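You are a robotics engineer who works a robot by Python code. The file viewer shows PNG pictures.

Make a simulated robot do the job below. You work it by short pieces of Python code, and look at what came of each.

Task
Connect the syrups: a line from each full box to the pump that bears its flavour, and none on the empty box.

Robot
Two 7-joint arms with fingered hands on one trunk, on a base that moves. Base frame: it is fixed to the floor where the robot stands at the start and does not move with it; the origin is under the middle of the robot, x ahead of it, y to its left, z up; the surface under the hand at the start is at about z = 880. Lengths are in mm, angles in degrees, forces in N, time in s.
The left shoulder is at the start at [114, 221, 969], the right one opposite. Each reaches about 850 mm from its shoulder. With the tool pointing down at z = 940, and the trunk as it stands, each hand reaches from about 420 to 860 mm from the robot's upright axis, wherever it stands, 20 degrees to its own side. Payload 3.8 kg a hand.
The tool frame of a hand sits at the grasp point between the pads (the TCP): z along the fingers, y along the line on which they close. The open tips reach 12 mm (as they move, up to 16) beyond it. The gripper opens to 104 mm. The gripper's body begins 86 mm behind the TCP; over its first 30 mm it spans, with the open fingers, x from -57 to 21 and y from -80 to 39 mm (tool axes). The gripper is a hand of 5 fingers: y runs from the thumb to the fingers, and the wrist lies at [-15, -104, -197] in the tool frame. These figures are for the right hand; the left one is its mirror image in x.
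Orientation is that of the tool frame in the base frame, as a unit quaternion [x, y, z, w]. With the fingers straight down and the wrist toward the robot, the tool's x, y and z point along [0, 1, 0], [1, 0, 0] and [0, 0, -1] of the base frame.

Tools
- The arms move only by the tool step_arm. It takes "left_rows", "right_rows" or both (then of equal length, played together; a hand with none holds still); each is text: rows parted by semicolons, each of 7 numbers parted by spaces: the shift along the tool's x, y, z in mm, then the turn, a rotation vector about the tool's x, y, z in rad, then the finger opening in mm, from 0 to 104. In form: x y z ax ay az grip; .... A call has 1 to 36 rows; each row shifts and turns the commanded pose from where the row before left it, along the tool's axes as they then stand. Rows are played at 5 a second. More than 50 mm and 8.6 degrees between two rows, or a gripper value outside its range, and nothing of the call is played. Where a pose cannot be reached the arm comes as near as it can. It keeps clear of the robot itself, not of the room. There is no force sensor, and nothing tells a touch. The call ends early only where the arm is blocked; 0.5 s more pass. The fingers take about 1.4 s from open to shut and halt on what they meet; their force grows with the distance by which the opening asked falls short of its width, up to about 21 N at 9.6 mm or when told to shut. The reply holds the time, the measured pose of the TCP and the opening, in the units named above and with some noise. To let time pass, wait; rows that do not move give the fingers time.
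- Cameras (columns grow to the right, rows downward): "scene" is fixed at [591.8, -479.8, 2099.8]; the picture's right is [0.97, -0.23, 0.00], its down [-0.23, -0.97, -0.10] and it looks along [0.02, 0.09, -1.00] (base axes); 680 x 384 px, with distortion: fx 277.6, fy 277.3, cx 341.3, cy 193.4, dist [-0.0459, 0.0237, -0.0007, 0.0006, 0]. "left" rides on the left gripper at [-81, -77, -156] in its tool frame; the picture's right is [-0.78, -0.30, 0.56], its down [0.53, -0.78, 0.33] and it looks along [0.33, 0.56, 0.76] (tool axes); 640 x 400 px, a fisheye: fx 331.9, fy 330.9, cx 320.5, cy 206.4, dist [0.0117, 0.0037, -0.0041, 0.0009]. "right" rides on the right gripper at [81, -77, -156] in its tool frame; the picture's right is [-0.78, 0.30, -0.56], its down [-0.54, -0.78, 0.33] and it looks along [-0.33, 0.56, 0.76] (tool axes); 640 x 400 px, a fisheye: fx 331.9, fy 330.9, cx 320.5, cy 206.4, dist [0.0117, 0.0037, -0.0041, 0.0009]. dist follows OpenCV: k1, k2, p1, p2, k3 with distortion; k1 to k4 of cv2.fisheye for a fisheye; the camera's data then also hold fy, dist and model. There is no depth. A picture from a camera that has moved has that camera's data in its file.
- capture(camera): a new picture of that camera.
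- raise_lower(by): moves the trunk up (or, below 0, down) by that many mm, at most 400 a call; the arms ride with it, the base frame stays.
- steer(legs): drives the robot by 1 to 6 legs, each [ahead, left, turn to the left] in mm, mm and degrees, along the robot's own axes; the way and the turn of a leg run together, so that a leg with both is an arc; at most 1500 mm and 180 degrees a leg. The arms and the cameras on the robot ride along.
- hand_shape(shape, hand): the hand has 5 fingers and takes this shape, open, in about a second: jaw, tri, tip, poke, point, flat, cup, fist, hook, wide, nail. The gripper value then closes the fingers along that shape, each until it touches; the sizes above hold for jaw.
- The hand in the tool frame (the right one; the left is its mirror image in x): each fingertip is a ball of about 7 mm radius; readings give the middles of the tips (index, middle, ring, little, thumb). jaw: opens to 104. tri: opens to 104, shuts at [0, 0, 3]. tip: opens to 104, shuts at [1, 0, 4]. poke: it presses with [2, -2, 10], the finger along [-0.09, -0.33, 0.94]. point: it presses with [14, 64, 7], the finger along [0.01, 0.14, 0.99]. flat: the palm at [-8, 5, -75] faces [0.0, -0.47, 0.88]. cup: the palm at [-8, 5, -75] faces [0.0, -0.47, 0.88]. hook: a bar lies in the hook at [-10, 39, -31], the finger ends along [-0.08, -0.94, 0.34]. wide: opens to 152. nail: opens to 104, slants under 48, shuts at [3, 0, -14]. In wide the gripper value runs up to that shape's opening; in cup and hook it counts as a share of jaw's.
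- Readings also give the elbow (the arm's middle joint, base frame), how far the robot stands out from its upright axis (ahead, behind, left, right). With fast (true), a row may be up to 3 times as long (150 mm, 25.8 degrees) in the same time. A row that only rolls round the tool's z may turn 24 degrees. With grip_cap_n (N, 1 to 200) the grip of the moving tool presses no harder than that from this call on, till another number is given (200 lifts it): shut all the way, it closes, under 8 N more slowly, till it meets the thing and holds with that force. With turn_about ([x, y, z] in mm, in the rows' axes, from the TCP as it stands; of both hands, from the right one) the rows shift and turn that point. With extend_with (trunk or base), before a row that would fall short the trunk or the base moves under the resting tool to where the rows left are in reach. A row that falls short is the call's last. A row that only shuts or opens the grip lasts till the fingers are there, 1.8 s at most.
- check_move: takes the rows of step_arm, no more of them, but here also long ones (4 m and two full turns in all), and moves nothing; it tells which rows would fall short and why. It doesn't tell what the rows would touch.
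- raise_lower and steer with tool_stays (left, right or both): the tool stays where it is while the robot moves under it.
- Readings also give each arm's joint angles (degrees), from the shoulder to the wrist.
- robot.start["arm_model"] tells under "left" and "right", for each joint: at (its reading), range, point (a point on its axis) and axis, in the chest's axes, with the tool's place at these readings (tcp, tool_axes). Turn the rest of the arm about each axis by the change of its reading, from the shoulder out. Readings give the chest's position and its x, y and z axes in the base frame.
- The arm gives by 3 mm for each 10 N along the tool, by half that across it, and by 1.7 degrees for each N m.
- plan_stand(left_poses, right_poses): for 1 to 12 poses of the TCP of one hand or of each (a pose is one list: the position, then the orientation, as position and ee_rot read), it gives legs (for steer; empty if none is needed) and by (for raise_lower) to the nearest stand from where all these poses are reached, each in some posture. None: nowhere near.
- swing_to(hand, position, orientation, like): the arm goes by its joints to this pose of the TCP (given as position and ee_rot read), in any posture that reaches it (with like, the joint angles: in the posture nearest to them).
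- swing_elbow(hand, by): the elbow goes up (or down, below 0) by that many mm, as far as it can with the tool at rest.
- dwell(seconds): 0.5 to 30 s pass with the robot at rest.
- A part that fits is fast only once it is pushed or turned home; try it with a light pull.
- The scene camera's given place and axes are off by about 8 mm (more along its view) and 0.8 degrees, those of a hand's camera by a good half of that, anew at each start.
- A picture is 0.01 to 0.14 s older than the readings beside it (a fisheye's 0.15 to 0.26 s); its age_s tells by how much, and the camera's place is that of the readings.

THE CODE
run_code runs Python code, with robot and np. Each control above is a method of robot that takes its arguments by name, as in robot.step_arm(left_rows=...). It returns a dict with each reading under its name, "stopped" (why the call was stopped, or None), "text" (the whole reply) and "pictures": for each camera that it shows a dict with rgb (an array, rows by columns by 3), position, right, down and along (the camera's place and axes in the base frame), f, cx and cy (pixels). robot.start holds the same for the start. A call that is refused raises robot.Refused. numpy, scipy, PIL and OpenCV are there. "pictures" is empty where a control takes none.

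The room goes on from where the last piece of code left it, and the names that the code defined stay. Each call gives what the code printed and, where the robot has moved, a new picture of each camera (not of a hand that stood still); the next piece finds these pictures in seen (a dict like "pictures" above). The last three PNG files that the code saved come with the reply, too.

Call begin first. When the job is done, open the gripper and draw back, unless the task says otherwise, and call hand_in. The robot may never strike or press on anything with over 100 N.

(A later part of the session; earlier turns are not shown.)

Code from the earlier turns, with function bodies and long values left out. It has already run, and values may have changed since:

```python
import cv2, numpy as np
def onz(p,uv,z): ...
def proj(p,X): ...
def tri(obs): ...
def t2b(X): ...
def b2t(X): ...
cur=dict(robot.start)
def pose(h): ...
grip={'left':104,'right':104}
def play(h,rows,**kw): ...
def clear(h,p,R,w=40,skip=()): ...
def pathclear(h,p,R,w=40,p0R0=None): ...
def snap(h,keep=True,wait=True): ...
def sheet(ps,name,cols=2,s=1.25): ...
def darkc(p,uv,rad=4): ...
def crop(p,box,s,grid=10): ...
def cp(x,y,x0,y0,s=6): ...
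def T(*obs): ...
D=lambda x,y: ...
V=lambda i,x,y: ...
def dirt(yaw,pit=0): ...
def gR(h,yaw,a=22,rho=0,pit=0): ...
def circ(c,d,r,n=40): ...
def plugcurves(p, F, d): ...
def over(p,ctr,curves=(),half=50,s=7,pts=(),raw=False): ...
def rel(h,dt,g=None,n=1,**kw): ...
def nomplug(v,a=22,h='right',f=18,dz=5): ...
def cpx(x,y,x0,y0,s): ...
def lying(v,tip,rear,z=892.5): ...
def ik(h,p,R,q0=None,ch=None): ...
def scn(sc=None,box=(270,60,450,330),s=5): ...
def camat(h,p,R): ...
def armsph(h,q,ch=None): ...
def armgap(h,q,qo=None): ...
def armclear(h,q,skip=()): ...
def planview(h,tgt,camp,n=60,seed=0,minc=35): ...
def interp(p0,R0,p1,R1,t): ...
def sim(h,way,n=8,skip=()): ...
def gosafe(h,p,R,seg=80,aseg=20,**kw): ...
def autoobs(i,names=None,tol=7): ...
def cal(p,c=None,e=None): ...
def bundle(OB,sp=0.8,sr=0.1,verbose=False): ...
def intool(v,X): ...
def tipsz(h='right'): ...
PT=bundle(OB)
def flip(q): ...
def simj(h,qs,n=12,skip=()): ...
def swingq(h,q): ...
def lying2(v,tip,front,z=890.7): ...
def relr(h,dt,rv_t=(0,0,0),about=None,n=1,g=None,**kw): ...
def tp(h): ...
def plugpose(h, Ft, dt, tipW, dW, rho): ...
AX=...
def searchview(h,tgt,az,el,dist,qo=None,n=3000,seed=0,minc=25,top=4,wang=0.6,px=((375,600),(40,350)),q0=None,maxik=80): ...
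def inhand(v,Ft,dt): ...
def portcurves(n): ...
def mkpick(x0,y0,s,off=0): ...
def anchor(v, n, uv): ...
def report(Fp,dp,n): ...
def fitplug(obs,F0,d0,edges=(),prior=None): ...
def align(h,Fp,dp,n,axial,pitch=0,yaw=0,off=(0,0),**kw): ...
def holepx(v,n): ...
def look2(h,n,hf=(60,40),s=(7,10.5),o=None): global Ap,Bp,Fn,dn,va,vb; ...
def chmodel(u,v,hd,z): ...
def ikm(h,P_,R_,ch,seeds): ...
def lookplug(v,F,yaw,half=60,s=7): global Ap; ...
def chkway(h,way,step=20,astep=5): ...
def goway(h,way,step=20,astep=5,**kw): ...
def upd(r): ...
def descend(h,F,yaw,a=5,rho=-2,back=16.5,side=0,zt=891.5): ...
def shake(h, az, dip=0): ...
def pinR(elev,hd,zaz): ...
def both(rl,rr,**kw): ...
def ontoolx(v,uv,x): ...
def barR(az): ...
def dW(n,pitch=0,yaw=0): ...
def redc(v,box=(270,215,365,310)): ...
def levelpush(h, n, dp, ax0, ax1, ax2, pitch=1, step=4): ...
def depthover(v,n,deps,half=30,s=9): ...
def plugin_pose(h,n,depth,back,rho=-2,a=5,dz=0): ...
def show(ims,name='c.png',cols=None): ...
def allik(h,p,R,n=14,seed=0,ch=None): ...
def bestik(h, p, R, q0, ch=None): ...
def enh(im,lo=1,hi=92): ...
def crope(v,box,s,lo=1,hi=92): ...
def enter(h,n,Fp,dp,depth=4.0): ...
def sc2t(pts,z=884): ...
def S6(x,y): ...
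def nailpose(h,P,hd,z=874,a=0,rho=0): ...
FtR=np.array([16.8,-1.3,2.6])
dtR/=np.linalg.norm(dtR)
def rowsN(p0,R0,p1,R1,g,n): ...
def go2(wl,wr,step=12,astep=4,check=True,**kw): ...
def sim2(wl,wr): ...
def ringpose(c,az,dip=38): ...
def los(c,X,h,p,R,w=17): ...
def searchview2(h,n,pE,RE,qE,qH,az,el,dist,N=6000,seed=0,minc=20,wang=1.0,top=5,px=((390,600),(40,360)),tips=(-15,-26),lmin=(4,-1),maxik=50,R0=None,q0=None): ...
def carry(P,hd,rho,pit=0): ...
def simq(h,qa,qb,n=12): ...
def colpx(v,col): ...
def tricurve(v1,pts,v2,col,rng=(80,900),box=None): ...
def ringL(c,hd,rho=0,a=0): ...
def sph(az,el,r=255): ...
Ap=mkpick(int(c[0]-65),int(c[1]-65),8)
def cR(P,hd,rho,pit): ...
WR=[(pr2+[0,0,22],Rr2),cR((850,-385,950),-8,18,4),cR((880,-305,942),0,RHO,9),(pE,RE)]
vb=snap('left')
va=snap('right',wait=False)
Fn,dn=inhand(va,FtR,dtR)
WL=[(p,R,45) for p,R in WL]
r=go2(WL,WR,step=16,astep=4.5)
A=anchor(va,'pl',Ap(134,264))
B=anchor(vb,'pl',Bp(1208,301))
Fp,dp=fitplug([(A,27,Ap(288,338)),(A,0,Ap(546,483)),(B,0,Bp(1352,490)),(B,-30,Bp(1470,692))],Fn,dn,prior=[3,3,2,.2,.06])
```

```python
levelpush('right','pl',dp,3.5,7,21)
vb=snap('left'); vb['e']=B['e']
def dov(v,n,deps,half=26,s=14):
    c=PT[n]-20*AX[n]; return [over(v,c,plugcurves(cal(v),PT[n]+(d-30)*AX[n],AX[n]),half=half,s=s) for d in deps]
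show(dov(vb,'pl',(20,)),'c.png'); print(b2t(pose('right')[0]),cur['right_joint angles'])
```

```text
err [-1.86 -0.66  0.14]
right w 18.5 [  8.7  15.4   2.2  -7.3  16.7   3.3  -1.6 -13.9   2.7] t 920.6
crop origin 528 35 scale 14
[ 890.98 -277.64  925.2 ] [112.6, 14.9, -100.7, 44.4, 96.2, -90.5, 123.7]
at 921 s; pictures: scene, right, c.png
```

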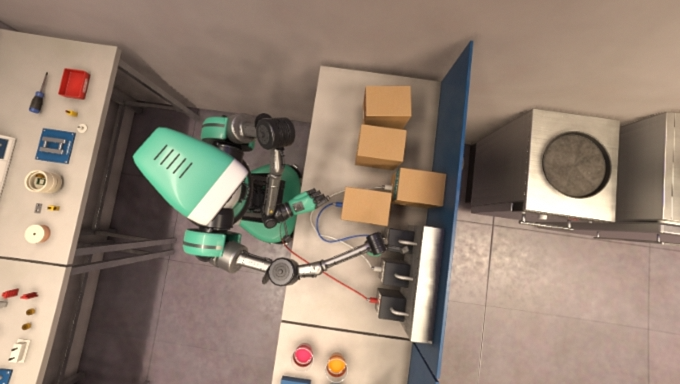

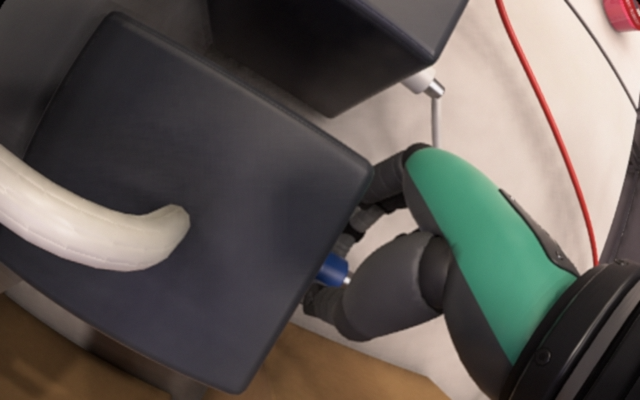

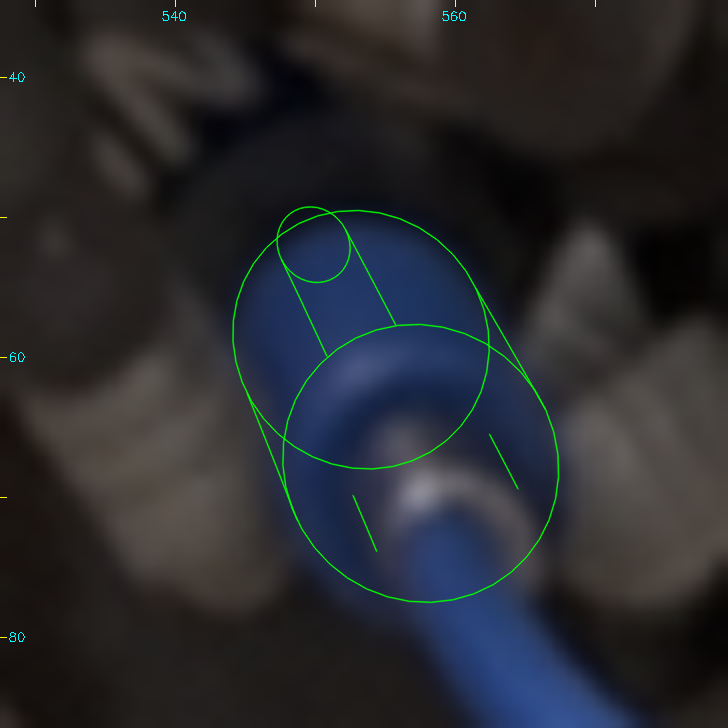

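```python
ax=b2t(AX['pl'])
rel('right',5*ax,grip_cap_n=14); u1=snap('right'); rel('right',5*ax); u2=snap('right'); rel('right',3.5*ax)
vb=snap('left'); vb['e']=B['e']
show(dov(vb,'pl',(27,),s=11)+[crop(u,(300,230,380,310),7) for u in (u1,u2)],'c.png'); tp('right')
```

```text
right at(t) [ 893.48 -276.9   925.4 ] moved [2.5  0.75 0.2 ] w 17.3
right at(t) [ 897.8  -275.88  923.6 ] moved [ 4.29  1.11 -1.7 ] w 17.7
right at(t) [ 901.92 -276.01  924.5 ] moved [ 3.77  1.34 -0.9 ] w 17.2
crop origin 528 35 scale 11
right w 17.6 [  8.8  16.1   3.8  -9.5  16.6   3.    1.1 -14.4   2.1] t 924.4
at 924 s; pictures: scene, right, c.png
```

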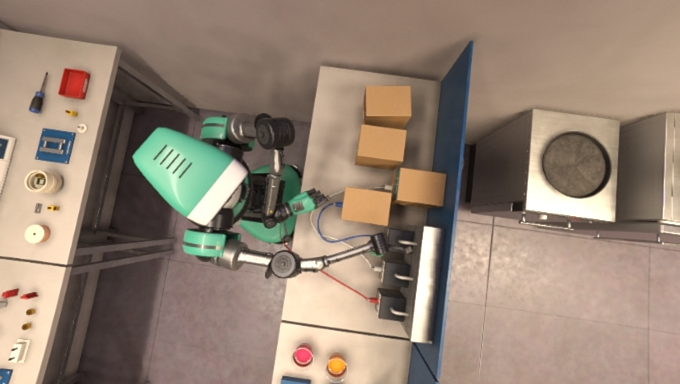

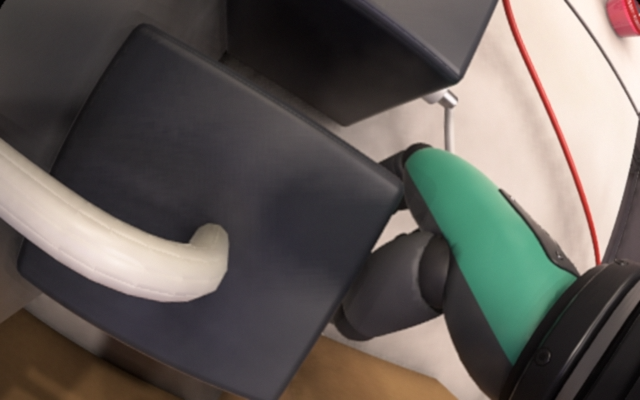

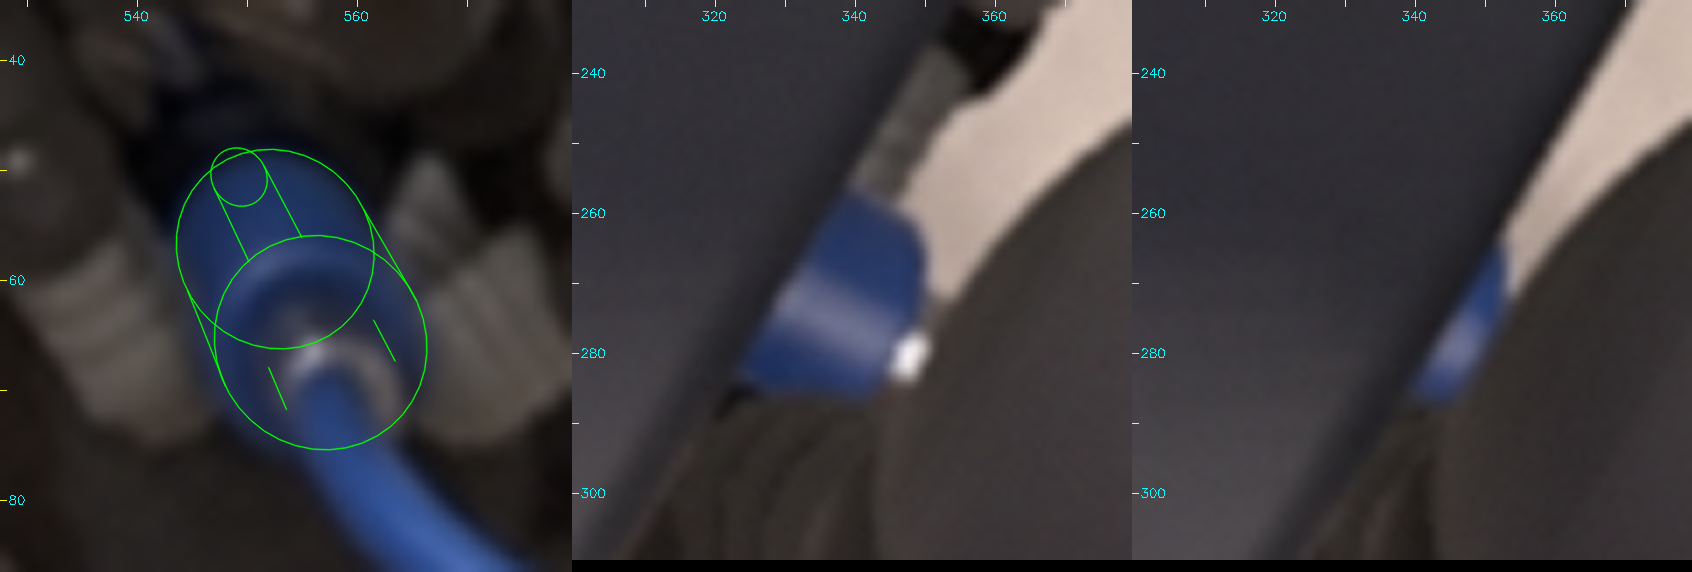

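```python
rel('right',-3*ax)
play('right',[[0,0,0,0,0,0,28]]); rel('right',-10.5*ax,n=2)
play('right',[[0,0,0,0,0,0,23]]); play('right',[[0,0,0,0,0,0,0]],grip_cap_n=20); tp('right')
us=[snap('right')]; ls=[snap('left',wait=False)]; print(b2t(pose('right')[0]))
for d in (4,4,3):
    rel('right',d*ax); us.append(snap('right')); ls.append(snap('left',wait=False))
show([crop(u,(300,230,380,310),5) for u in us]+[crop(l,(525,35,575,85),8) for l in ls],'c.png',4); tp('right')
```

```text
right at(t) [ 902.13 -275.72  924.  ] moved [-0.17  0.15 -0.3 ] w 17.6
right at(t) [ 892.51 -276.62  924.6 ] moved [-10.81   1.1    1.4 ] w 27.9
right w 16.1 [  8.4  15.    4.1  -8.9  13.9   3.1  -0.2 -13.8   2.3] t 930.1
[ 893.   -276.22  924.5 ]
right at(t) [ 894.67 -277.51  924.2 ] moved [ 1.67 -1.29 -0.3 ] w 15.5
right at(t) [ 895.84 -277.49  923.3 ] moved [ 0.95  0.04 -0.7 ] w 15.4
right at(t) [ 899.16 -278.04  922.9 ] moved [ 2.81 -0.63 -0.2 ] w 15.8
right w 15.8 [  8.4  15.    4.1  -9.1  13.6   3.4  -2.3 -13.8   1.9] t 933.7
at 934 s; pictures: scene, c.png
```

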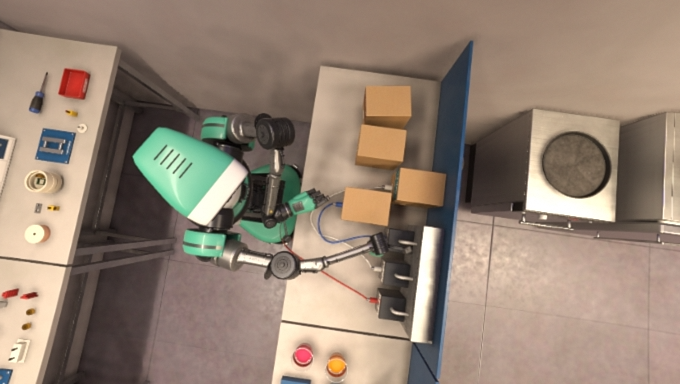

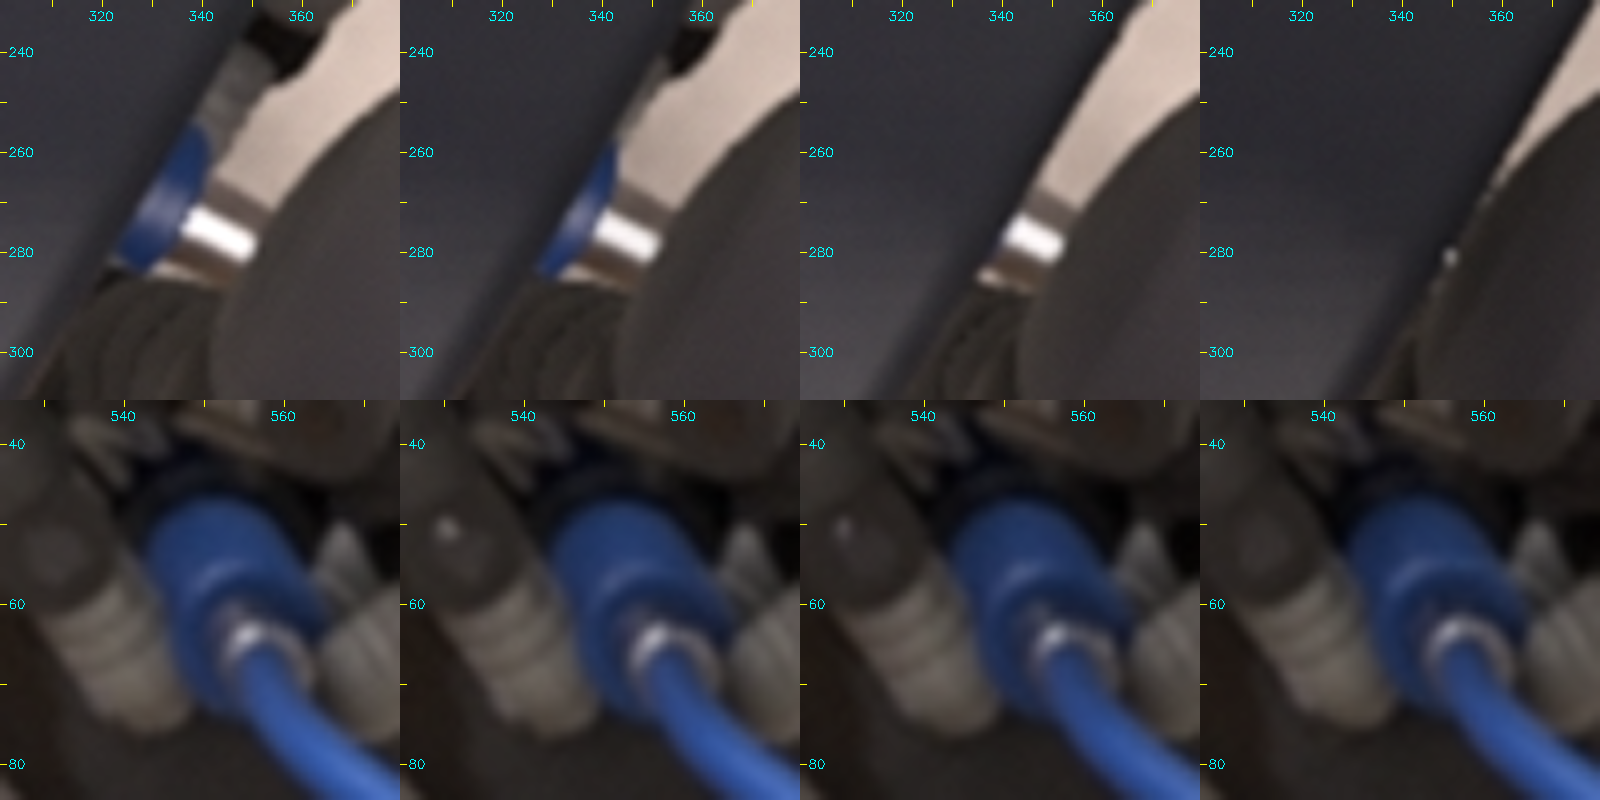

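```python
rel('right',3*ax); rel('right',-12*ax,n=3); rel('right',7*ax,n=2); rel('right',-3*ax)
play('right',[[0,0,0,0,0,0,34]])
p,R=pose('right'); pk=(p.copy(),R.copy())
goway('right',[(p-12*AX['pl']+R@np.array([0,0,-10.]),R),(p-52*AX['pl']+R@np.array([0,0,-30.]),R)],12,4)
va=snap('right'); va['e']=np.zeros(6)
show([over(va,PT['pl']-15*AX['pl'],plugcurves(cal(va),PT['pl'],AX['pl'])+portcurves('pl'),half=45,s=9),crop(va,tuple(np.r_[proj(cal(va),PT['pl']-15*AX['pl'])[0]-45,proj(cal(va),PT['pl']-15*AX['pl'])[0]+45].astype(int)),9)],'c.png')
```

```text
right at(t) [ 903.77 -275.52  922.  ] moved [ 4.55  2.39 -0.8 ] w 15.7
right at(t) [ 898.42 -275.    921.9 ] moved [-5.34  0.52 -0.1 ] w 15.4
right at(t) [ 900.28 -274.82  921.1 ] moved [ 1.86  0.18 -0.8 ] w 15.4
right at(t) [ 900.38 -274.78  921.2 ] moved [0.09 0.04 0.1 ] w 15.4
right at [ 845.99 -292.45  950.3 ] err [ 1.46 -0.17 -0.37] ang 0.11 elbow [ 539.15 -492.07 1159.4 ] q [119.3, 27.4, -103.3, 67.0, 99.2, -90.8, 133.1]
crop origin 171 188 scale 9
at 940 s; pictures: scene, right, c.png
```

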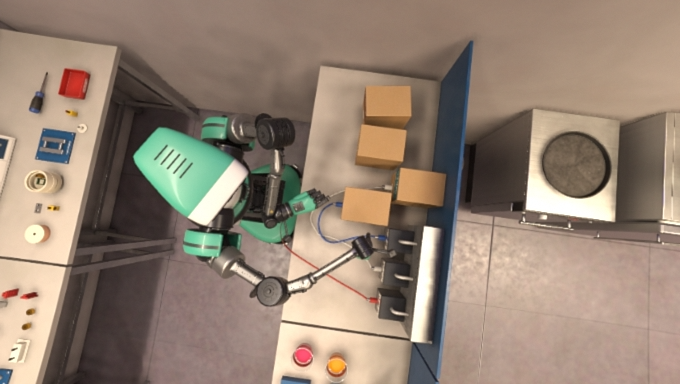

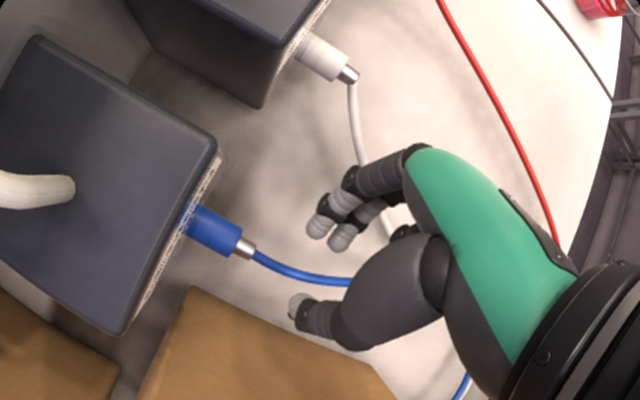

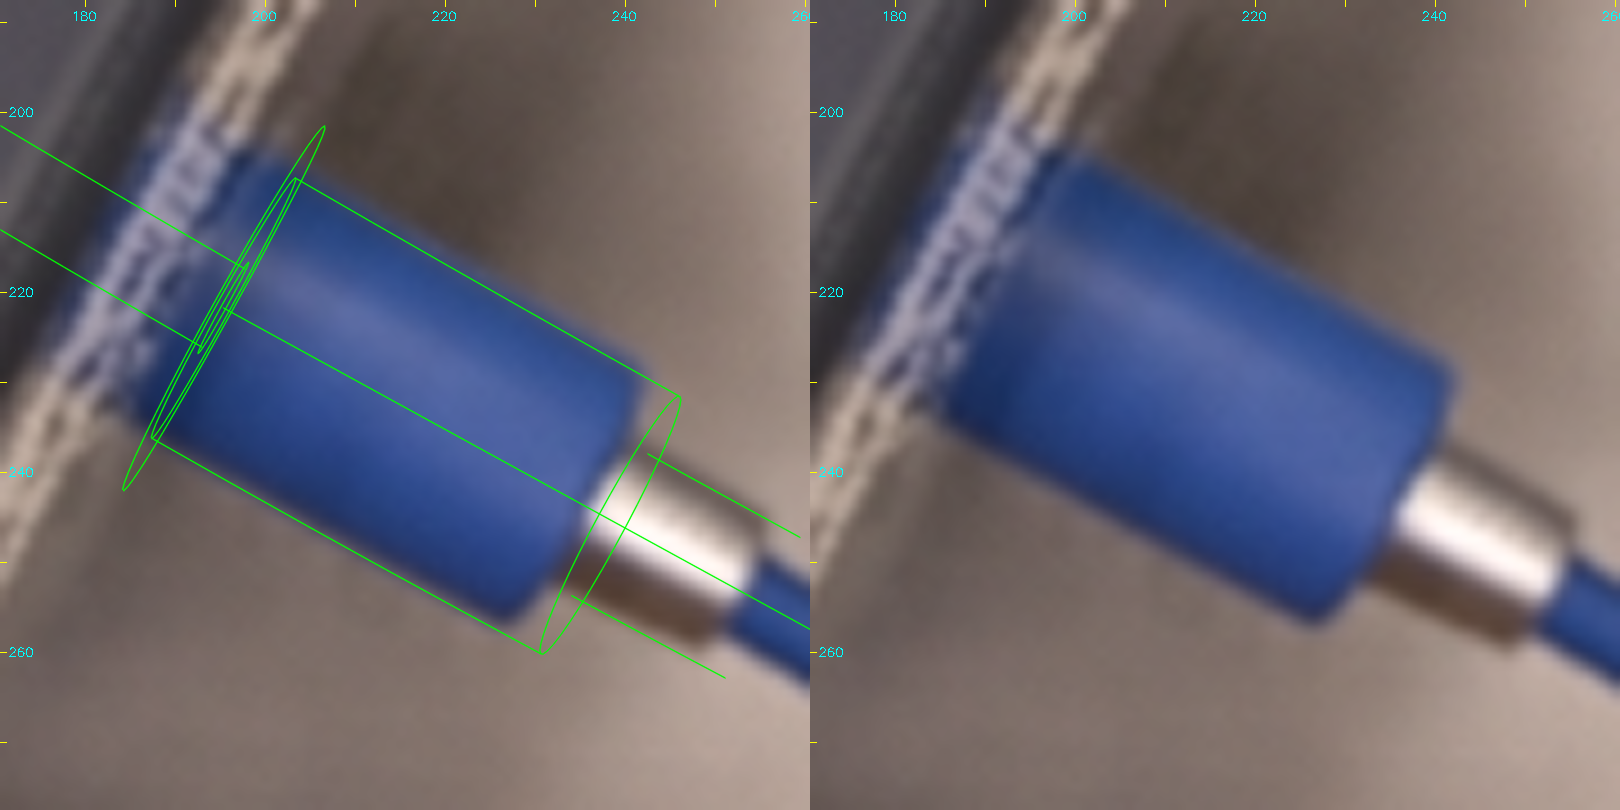

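```python
p,R=pose('right')
wr=[(t2b([810,-360,1010]),gR('right',10,5,25)),(t2b([720,-440,1030]),gR('right',70,5,5)),(t2b([640,-450,990]),gR('right',150,0,0))]
sim('right',wr); print(chkway('right',wr))
pl2,Rl2=pose('left'); RF=gR('left',235,10,-25)
wl=[(t2b([630,-90,1060]),interp(pl2,Rl2,pl2,RF,0.4)[1]),(t2b([630,100,1100]),RF)]
sim('left',wl); print(chkway('left',wl))
```

```text
to [ 810. -360. 1010.] ikerr 0.0 gap 95 (np.float64(40.5), 'lemon') elbow vmax -494 q [ 128.   37. -104.   75.   96.  -99.  119.]
to [ 720. -440. 1030.] ikerr 0.0 gap 118 (np.float64(85.5), 'pumps') elbow vmax -551 q [ 137.   70. -103.  114.   82.  -85.   66.]
to [ 640. -450.  990.] ikerr 0.0 gap 104 (np.float64(97.0), 'table') elbow vmax -658 q [ 133.   88. -103.  116.  117.  -73.  -31.]
True
to [ 630.  -90. 1060.] ikerr 12.3 gap 108 (np.float64(48.7), 'lemon') elbow vmax 191 q [ 168.   32. -119.  142.   66.  -77.  107.]
to [ 630.  100. 1100.] ikerr 28.9 gap 194 (np.float64(54.3), 'lemon') elbow vmax 349 q [ 168.  101. -122.  124.  116.  -62.   -4.]
CHECK: 16 rows left hand would fall short: row 6, 7, 8, 9, 10, 11, 12, 13, 14, 15, 16 (row 6: joint 4 at its end (1 is at the shoulder); short by 7.0 mm and 2.0 degrees; another posture of the arm reaches the last pose; with extend_with the robot looks for a place from which the rows are in reach)
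False
at 940 s; pictures: scene
```

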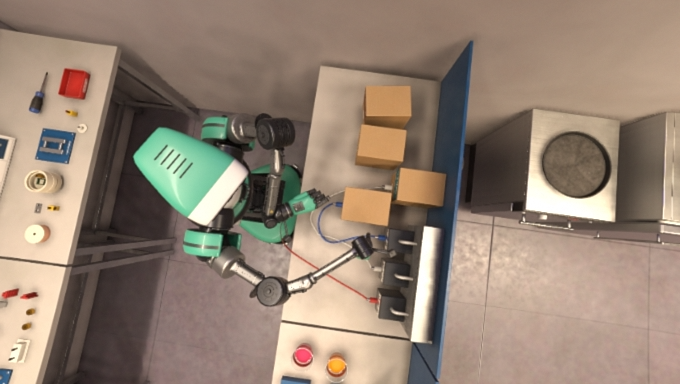

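```python
goway('right',wr[:2],20,6)
r=upd(robot.raise_lower(by=140)); print(r['stopped'],b2t(cur['chest position']),b2t(pose('left')[0]),b2t(pose('right')[0]),cur['left_joint angles'],cur['right_joint angles'])
pl2,Rl2=pose('left')
wl=[(t2b([690,-60,1150]),interp(pl2,Rl2,pl2,RF,0.4)[1]),(t2b([680,90,1130]),interp(pl2,Rl2,pl2,RF,0.85)[1]),(t2b([640,130,1100]),RF)]
sim('left',wl); print(chkway('left',wl))
sim('right',wr[2:]); print(chkway('right',wr[2:]))
```

```text
right at [ 718.14 -438.78 1030.3 ] err [-1.86  1.22  0.3 ] ang 0.44 elbow [ 385.63 -646.87 1146.7 ] q [132.7, 69.9, -98.9, 114.3, 80.1, -86.3, 65.9]
None [ 185.71 -167.36 1235.9 ] [ 645.69 -147.61 1139.7 ] [ 718.68 -440.18 1166.6 ] [126.4, -0.4, -115.0, 113.2, 57.8, -115.2, 120.1] [84.7, 60.7, -56.5, 105.6, 65.5, -96.6, 58.9]
to [ 690.  -60. 1150.] ikerr 0.0 gap 152 (np.float64(79.8), 'lemon') elbow vmax 230 q [ 137.   41. -126.  134.   37.  -74.  102.]
to [ 680.   90. 1130.] ikerr 0.0 gap 242 (np.float64(75.7), 'empty') elbow vmax 347 q [ 150.   92. -142.  123.   92.  -32.    5.]
to [ 640.  130. 1100.] ikerr 0.0 gap 342 (np.float64(76.2), 'empty') elbow vmax 347 q [ 152.  105. -142.  118.  115.  -46.  -27.]
True
to [ 640. -450.  990.] ikerr 0.0 gap 67 (np.float64(97.0), 'table') elbow vmax -642 q [ 59.  82. -61. 109. 107. -57. -40.]
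True
at 946 s; pictures: scene, right, left
```

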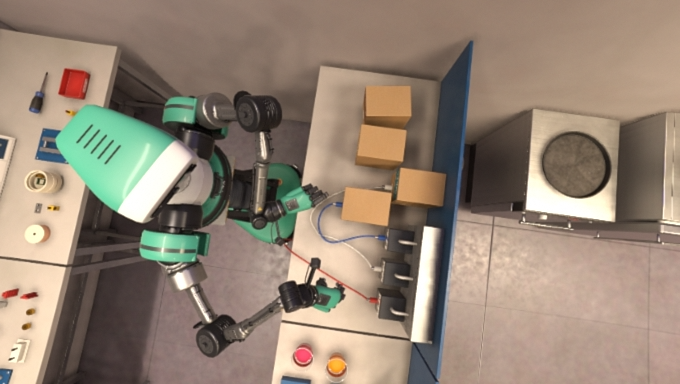

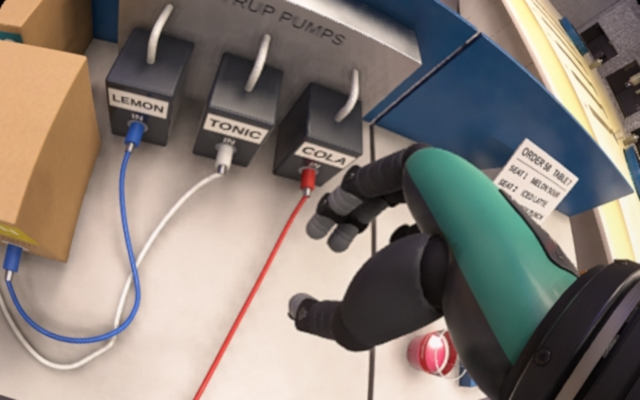

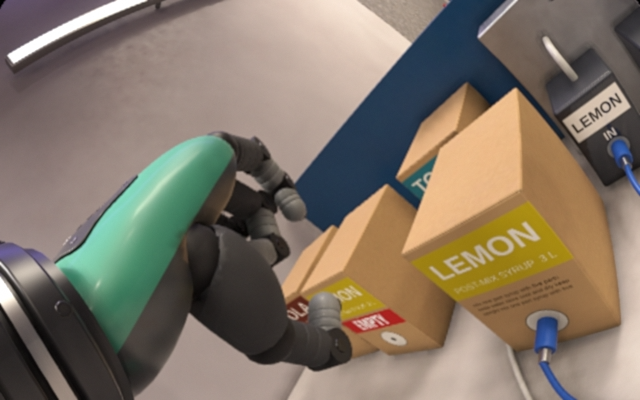

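```python
vr0=snap('right',wait=False)
goway('left',wl[:1],20,6)
print(b2t(cur['left_elbow'])); r=upd(robot.swing_elbow(hand='left',by=-110)); print(r['stopped'],b2t(cur['left_elbow']),cur['left_joint angles'])
sim('left',wl[1:]); print(chkway('left',wl[1:]))
```

```text
left at [ 687.65  -60.49 1152.  ] err [-2.35 -0.49  2.  ] ang 0.53 elbow [ 405.29  231.41 1382.3 ] q [136.2, 40.8, -125.0, 133.7, 37.1, -74.2, 101.5]
[ 405.29  231.41 1382.3 ]
None [ 424.99  257.94 1276.2 ] [104.4, 49.0, -95.3, 133.6, 27.7, -85.9, 83.4]
to [ 680.   90. 1130.] ikerr 0.0 gap 242 (np.float64(75.7), 'empty') elbow vmax 348 q [104.  91. -97. 123.  92. -30.   5.]
to [ 640.  130. 1100.] ikerr 0.0 gap 342 (np.float64(76.2), 'empty') elbow vmax 348 q [ 105.   98. -102.  117.  128.  -37.  -35.]
True
at 949 s; pictures: scene, left
```

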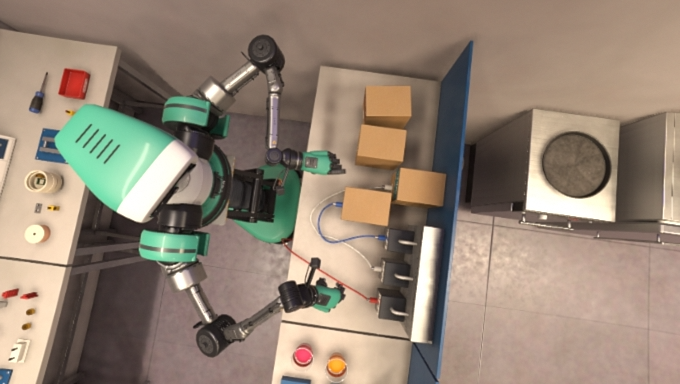

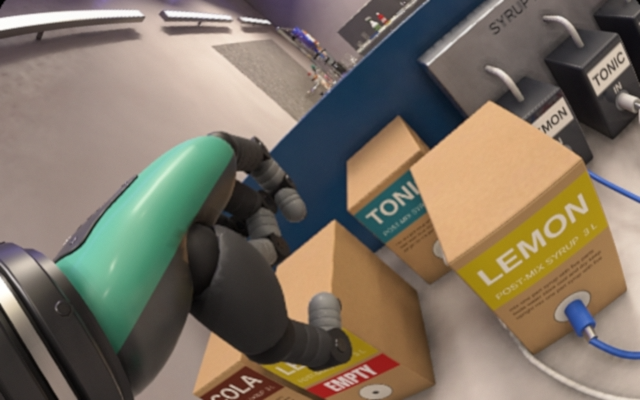

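```python
goway('left',wl[1:],25,6)
upd(robot.hand_shape(shape='nail',hand='right')); grip['right']=104
play('right',[[0,0,0,0,0,0,34]])
goway('right',wr[2:],20,6)
va=snap('right'); vb=snap('left',wait=False)
show([crop(vb,(400,20,640,400),3),crop(va,(100,0,480,400),3)],'c.png')
```

```text
left at [ 642.69  126.95 1098.4 ] err [ 2.69 -3.05 -1.6 ] ang 0.26 elbow [ 204.87  346.11 1226.4 ] q [100.3, 98.0, -97.1, 117.8, 128.4, -36.3, -35.2]
right at [ 639.21 -448.84  988.9 ] err [-0.79  1.16 -1.1 ] ang 0.48 elbow [ 295.69 -672.07 1204.7 ] q [55.5, 81.6, -57.6, 109.1, 106.9, -56.6, -40.7]
at 959 s; pictures: scene, right, left, c.png
```

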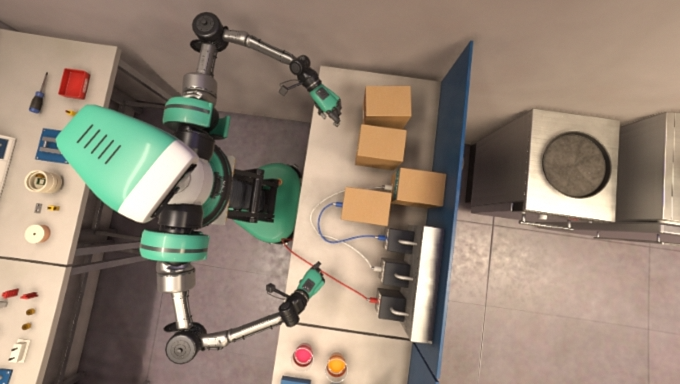

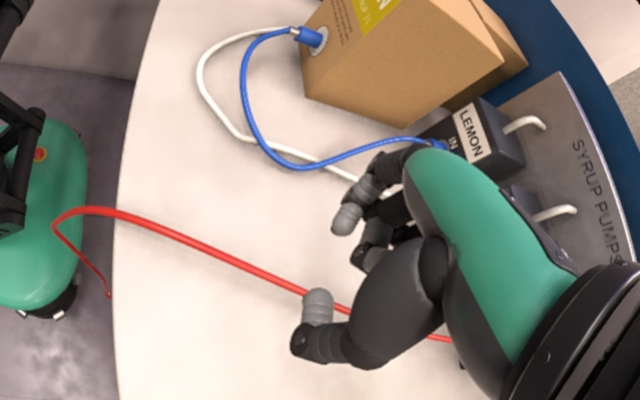

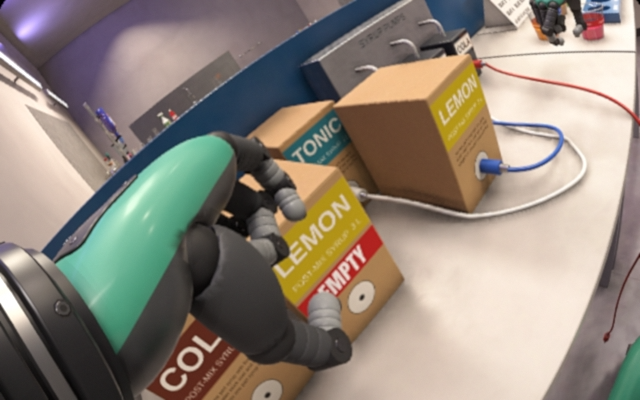

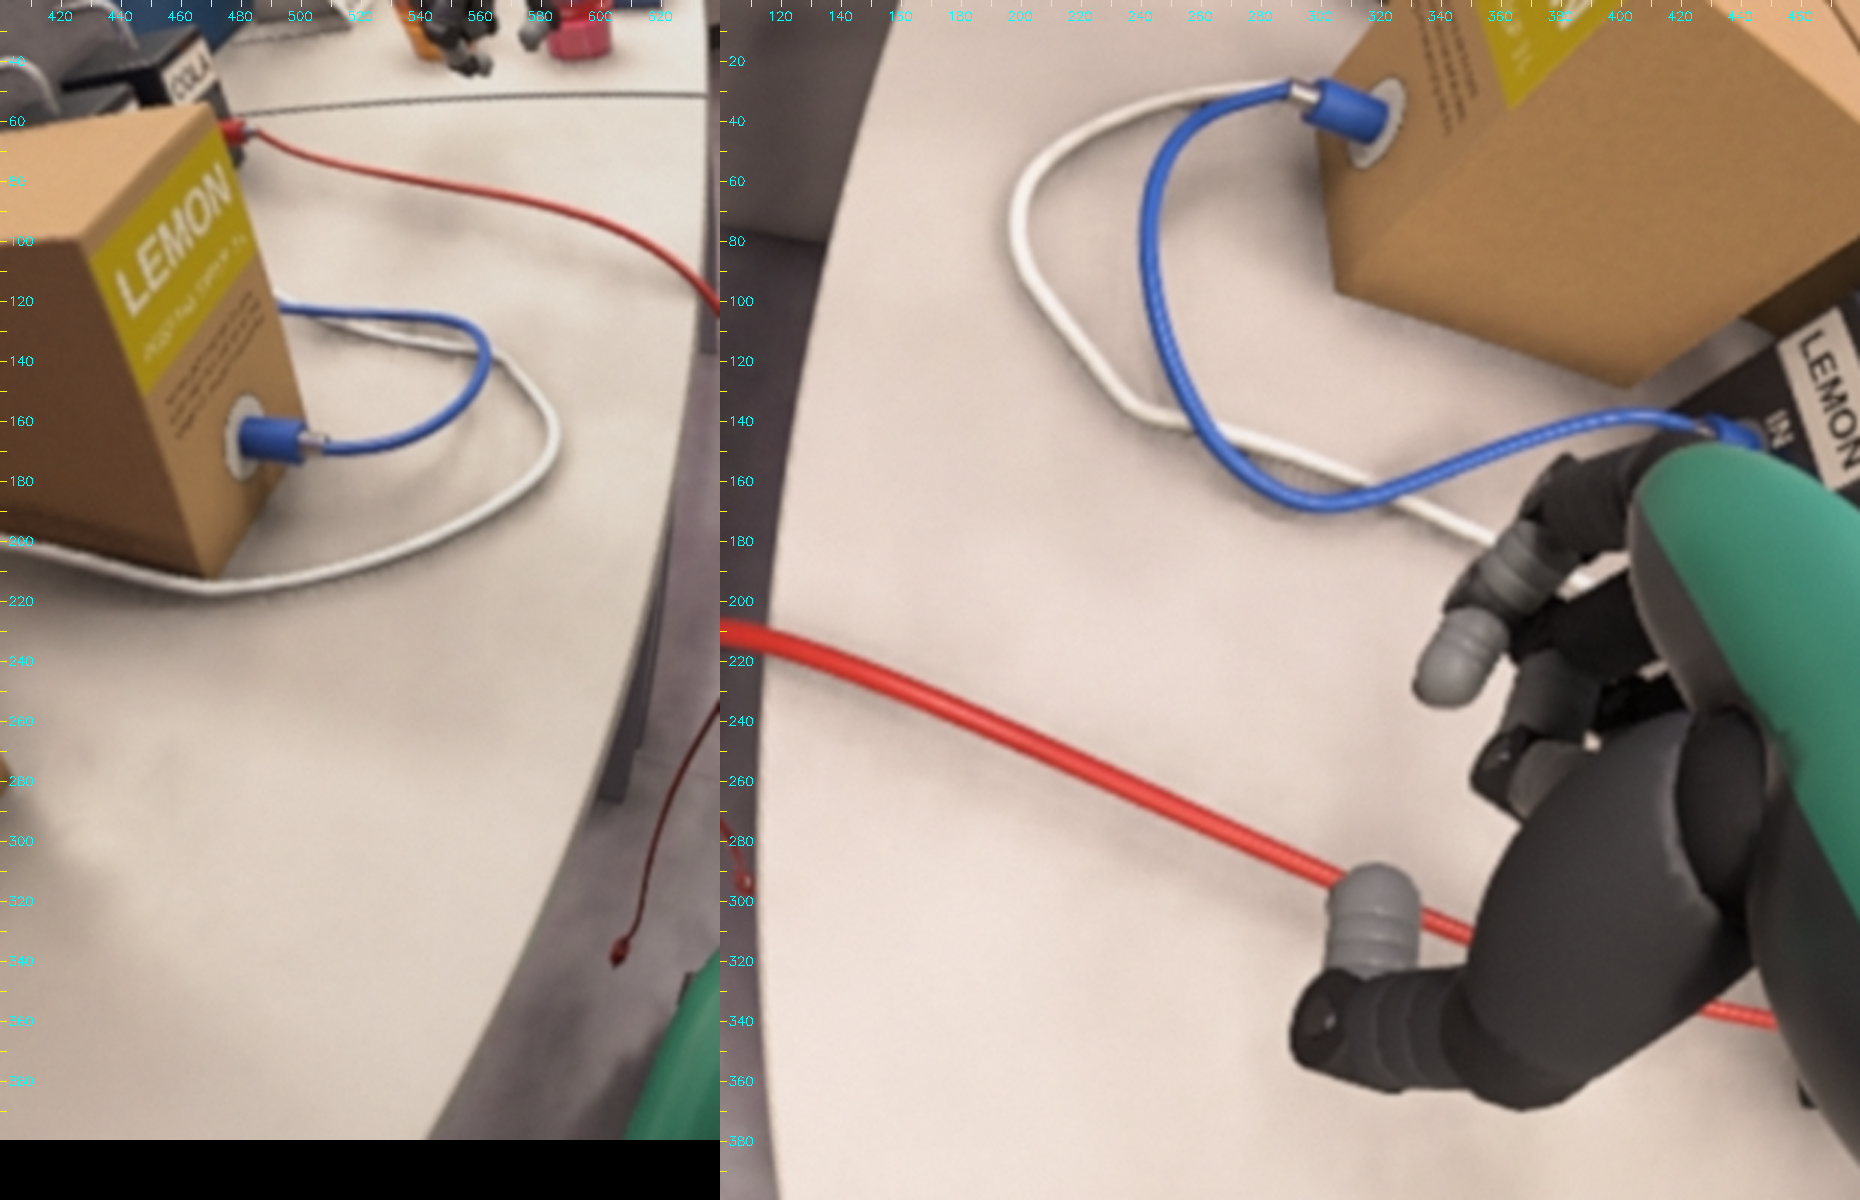

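```python
pts=[(440,338),(345,310),(290,287),(250,269),(210,251),(170,233),(135,219),(110,212),(85,210),(65,217),(54,227)]
tricurve(va,pts,vb,'red',(150,600),box=(480,50,640,135))
X,rs=tri([(cal(va),(108,294)),(cal(vb),(606,337))]); print('r1',b2t(X),rs)
print(b2t(onz(cal(va),pts,900)).round())
```

```text
(440, 338) dmin 0.2 [array([ 843., -524.,  909.])]
(345, 310) dmin 0.2 [array([ 720., -474.,  902.])]
(290, 287) dmin 0.2 [array([ 665., -449.,  905.])]
(250, 269) dmin 0.1 [array([ 631., -434.,  905.])]
(210, 251) dmin 0.3 [array([ 600., -420.,  904.])]
(170, 233) dmin 0.2 [array([ 570., -407.,  900.])]
(135, 219) dmin 0.3 [array([ 544., -394.,  891.])]
(110, 212) dmin 0.3 [array([ 523., -386.,  879.])]
(85, 210) dmin 7.8 [array([ 502., -386.,  878.])]
(65, 217) dmin 16.4 [array([ 487., -393.,  879.])]
(54, 227) dmin 20.9 [array([ 478., -402.,  878.])]
r1 [ 503.86 -373.13  117.48] [array([ 0.6, -0. ]), array([0.5, 0.1])]
[[ 856. -526.  900.]
 [ 722. -474.  900.]
 [ 668. -449.  900.]
 [ 633. -433.  900.]
 [ 601. -419.  900.]
 [ 570. -406.  900.]
 [ 543. -398.  900.]
 [ 524. -394.  900.]
 [ 505. -394.  900.]
 [ 490. -400.  900.]
 [ 483. -408.  900.]]
at 959 s; pictures: none, as the robot has not moved
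```

```python
def ringR(c,hd,rho=0,a=0):
    R=gR('right',hd,a,rho); return t2b(c)-R@np.array([3,-1.5,-26]),R
ancR=np.array([877,-537,925.])
g0=ringR((640,-438,903),156,0,-10)
H=[g0,ringR((575,-405,990),155,0,5),ringR((555,-385,1100),152,0,20),ringR((550,-340,1220),145,0,35),ringR((550,-220,1330),132,0,48),ringR((555,-90,1400),122,0,55),ringR((600,0,1410),112,0,55),ringR((640,40,1400),105,0,55)]
for p,R in H: print(np.linalg.norm(b2t(p+R@np.array([3,-1.5,-26]))-ancR).round(),end=' ')
print(); sim('right',H)
```

```text
258.0 336.0 397.0 482.0 609.0 727.0 775.0 784.0 
to [ 647.43 -439.67  877.92] ikerr 0.0 gap 342 (np.float64(-16.4), 'table') elbow vmax -664 q [ 47.  77. -65. 107.  96. -39. -51.]
to [ 576.29 -403.95  963.84] ikerr 0.0 gap 342 (np.float64(-5.4), 'table') elbow vmax -666 q [ 52.  85. -60. 120. 108. -53. -39.]
to [ 550.34 -380.82 1074.54] ikerr 0.0 gap 342 (np.float64(83.6), 'table') elbow vmax -674 q [ 61.  84. -53. 119. 123. -71. -24.]
to [ 540.66 -331.63 1196.98] ikerr 0.0 gap 342 (np.float64(171.3), 'lemon') elbow vmax -660 q [ 73.  74. -47. 114. 132. -80.   2.]
to [ 539.53 -206.13 1310.37] ikerr 0.0 gap 330 (np.float64(200.0), 'lemon') elbow vmax -613 q [ 89.  56. -50. 113. 126. -71.  40.]
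to [ 545.9   -72.6  1382.63] ikerr 0.0 gap 251 (np.float64(257.4), 'lemon') elbow vmax -533 q [104.  36. -58. 106. 111. -60.  68.]
to [ 594.06   18.71 1392.63] ikerr 0.0 gap 207 (np.float64(307.9), 'lemon') elbow vmax -459 q [112.  21. -67.  93.  98. -55.  81.]
to [ 636.38   59.3  1382.63] ikerr 0.0 gap 181 (np.float64(294.5), 'empty') elbow vmax -420 q [114.  13. -73.  84.  90. -53.  87.]
at 959 s; pictures: none, as the robot has not moved
```

```python
goway('right',[(g0[0]+[0,0,40],g0[1]),(g0[0]+[0,0,2],g0[1])],12,4); print(tipsz('right'))
va=snap('right'); show([crop(va,(220,150,420,350),5)],'c.png')
```

```text
right at [ 647.93 -438.64  879.9 ] err [ 0.5   1.03 -0.02] ang 0.13 elbow [ 305.25 -664.33 1181.3 ] q [50.1, 77.2, -68.2, 107.3, 95.8, -38.9, -49.9]
[892.62 927.22 894.05]
at 962 s; pictures: scene, right, c.png
```

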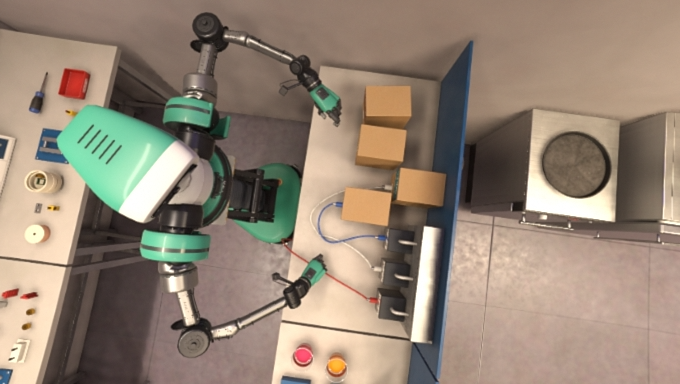

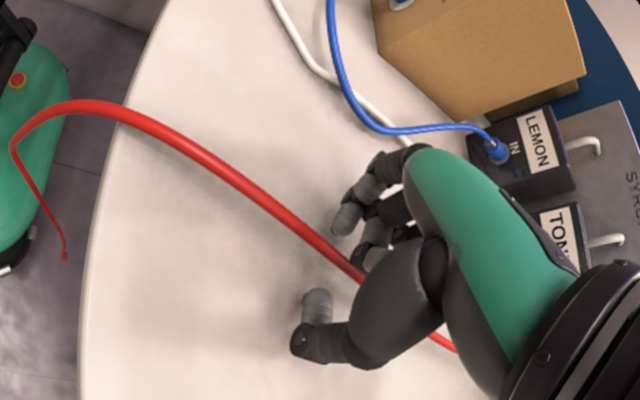

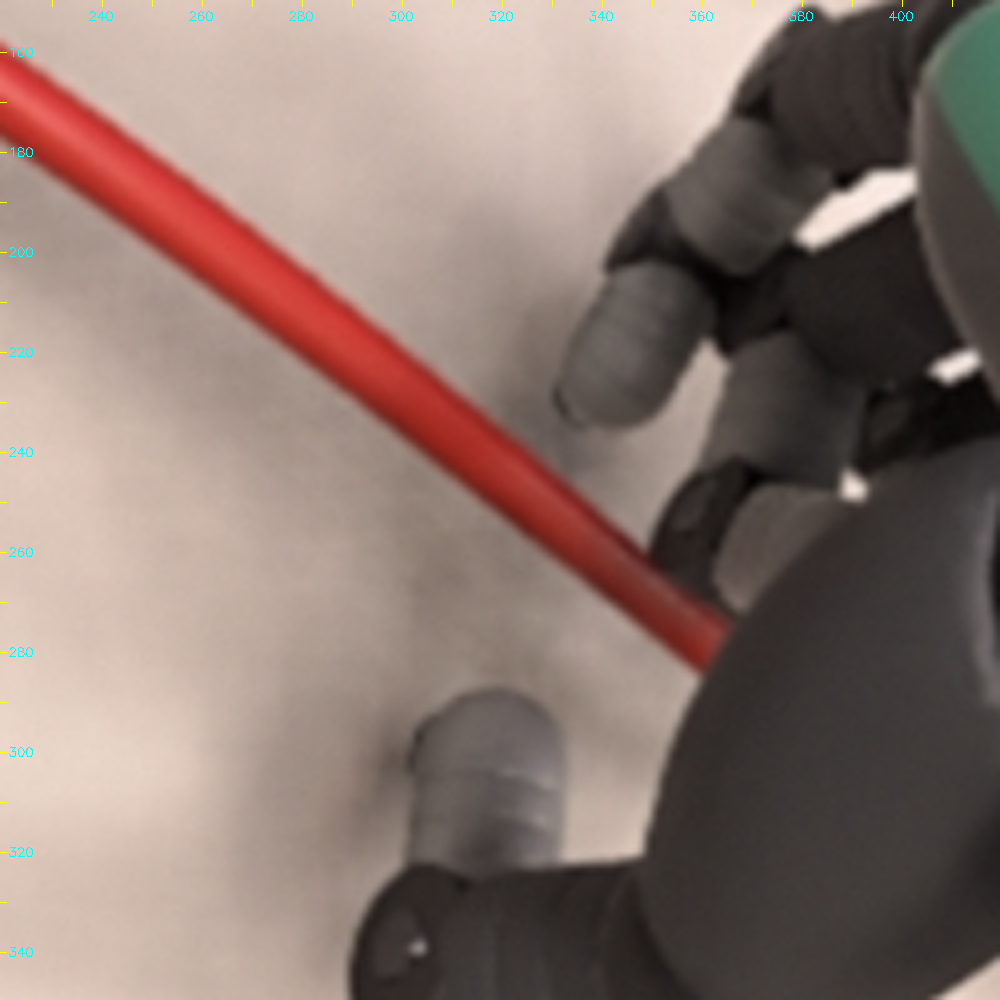

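```python
rel('right',[0,0,-3.5])
play('right',[[0,0,0,0,0,0,0]]*2,grip_cap_n=10); tp('right')
va=snap('right'); tp('right'); show([crop(va,(220,150,420,350),5)],'c.png')
```

```text
right at(t) [ 648.1  -438.25  876.8 ] moved [ 0.17  0.39 -3.1 ] w 33.9
right w 0.0 [  3.8   4.2 -12.6  -8.8  -3.6 -46.5   2.2  -6.  -13.5] t 964.6
right w 0.0 [  5.4   4.4 -12.4  -8.7  -4.5 -50.    0.5  -5.5 -15.3] t 965.2
at 965 s; pictures: scene, right, c.png
```

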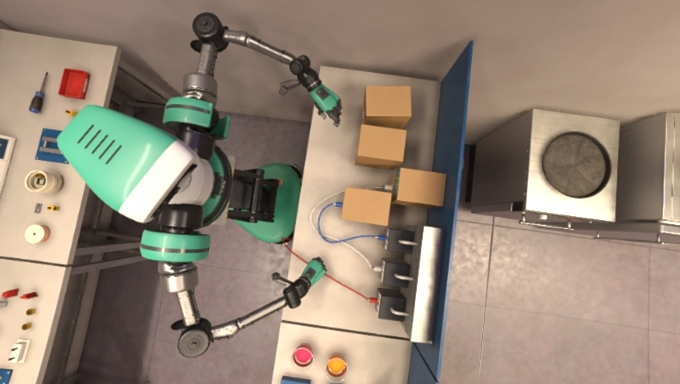

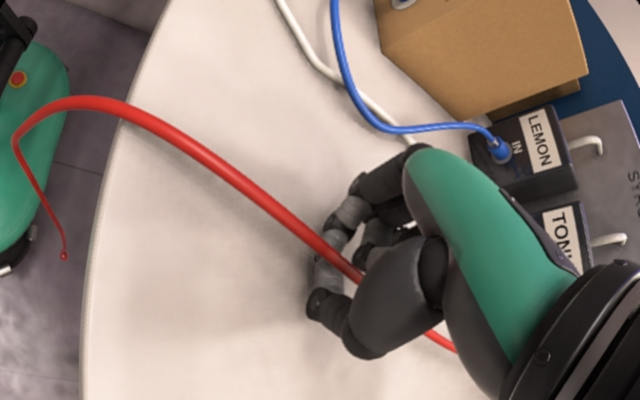

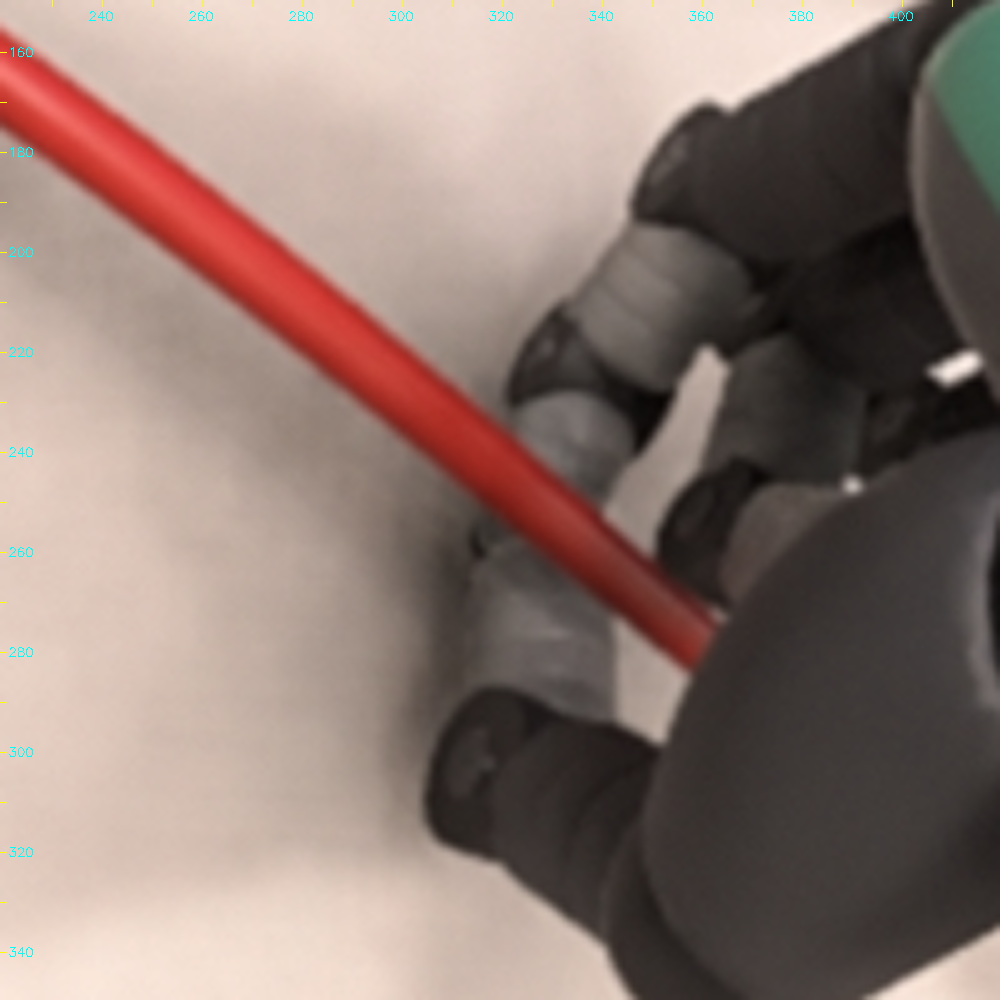

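```python
play('right',[[0,0,0,0,0,0,0]],grip_cap_n=14)
w=[ringR((585,-412,925),156,0,-8),ringR((545,-390,990),155,0,5),ringR((550,-380,1100),152,0,20)]
goway('right',w,10,4); tp('right')
vb=snap('left'); show([crop(vb,(400,0,640,400),3)],'c.png')
```

```text
right at [ 546.15 -378.31 1072.9 ] err [ 0.81 -2.48 -1.64] ang 0.25 elbow [ 285.55 -673.29 1220.4 ] q [60.7, 84.6, -52.7, 120.3, 122.9, -69.8, -24.0]
right w 0.0 [  3.6   4.5 -12.7  -9.5  -2.3 -57.5   0.7  -6.9 -13.7] t 974.2
at 975 s; pictures: scene, right, c.png
```

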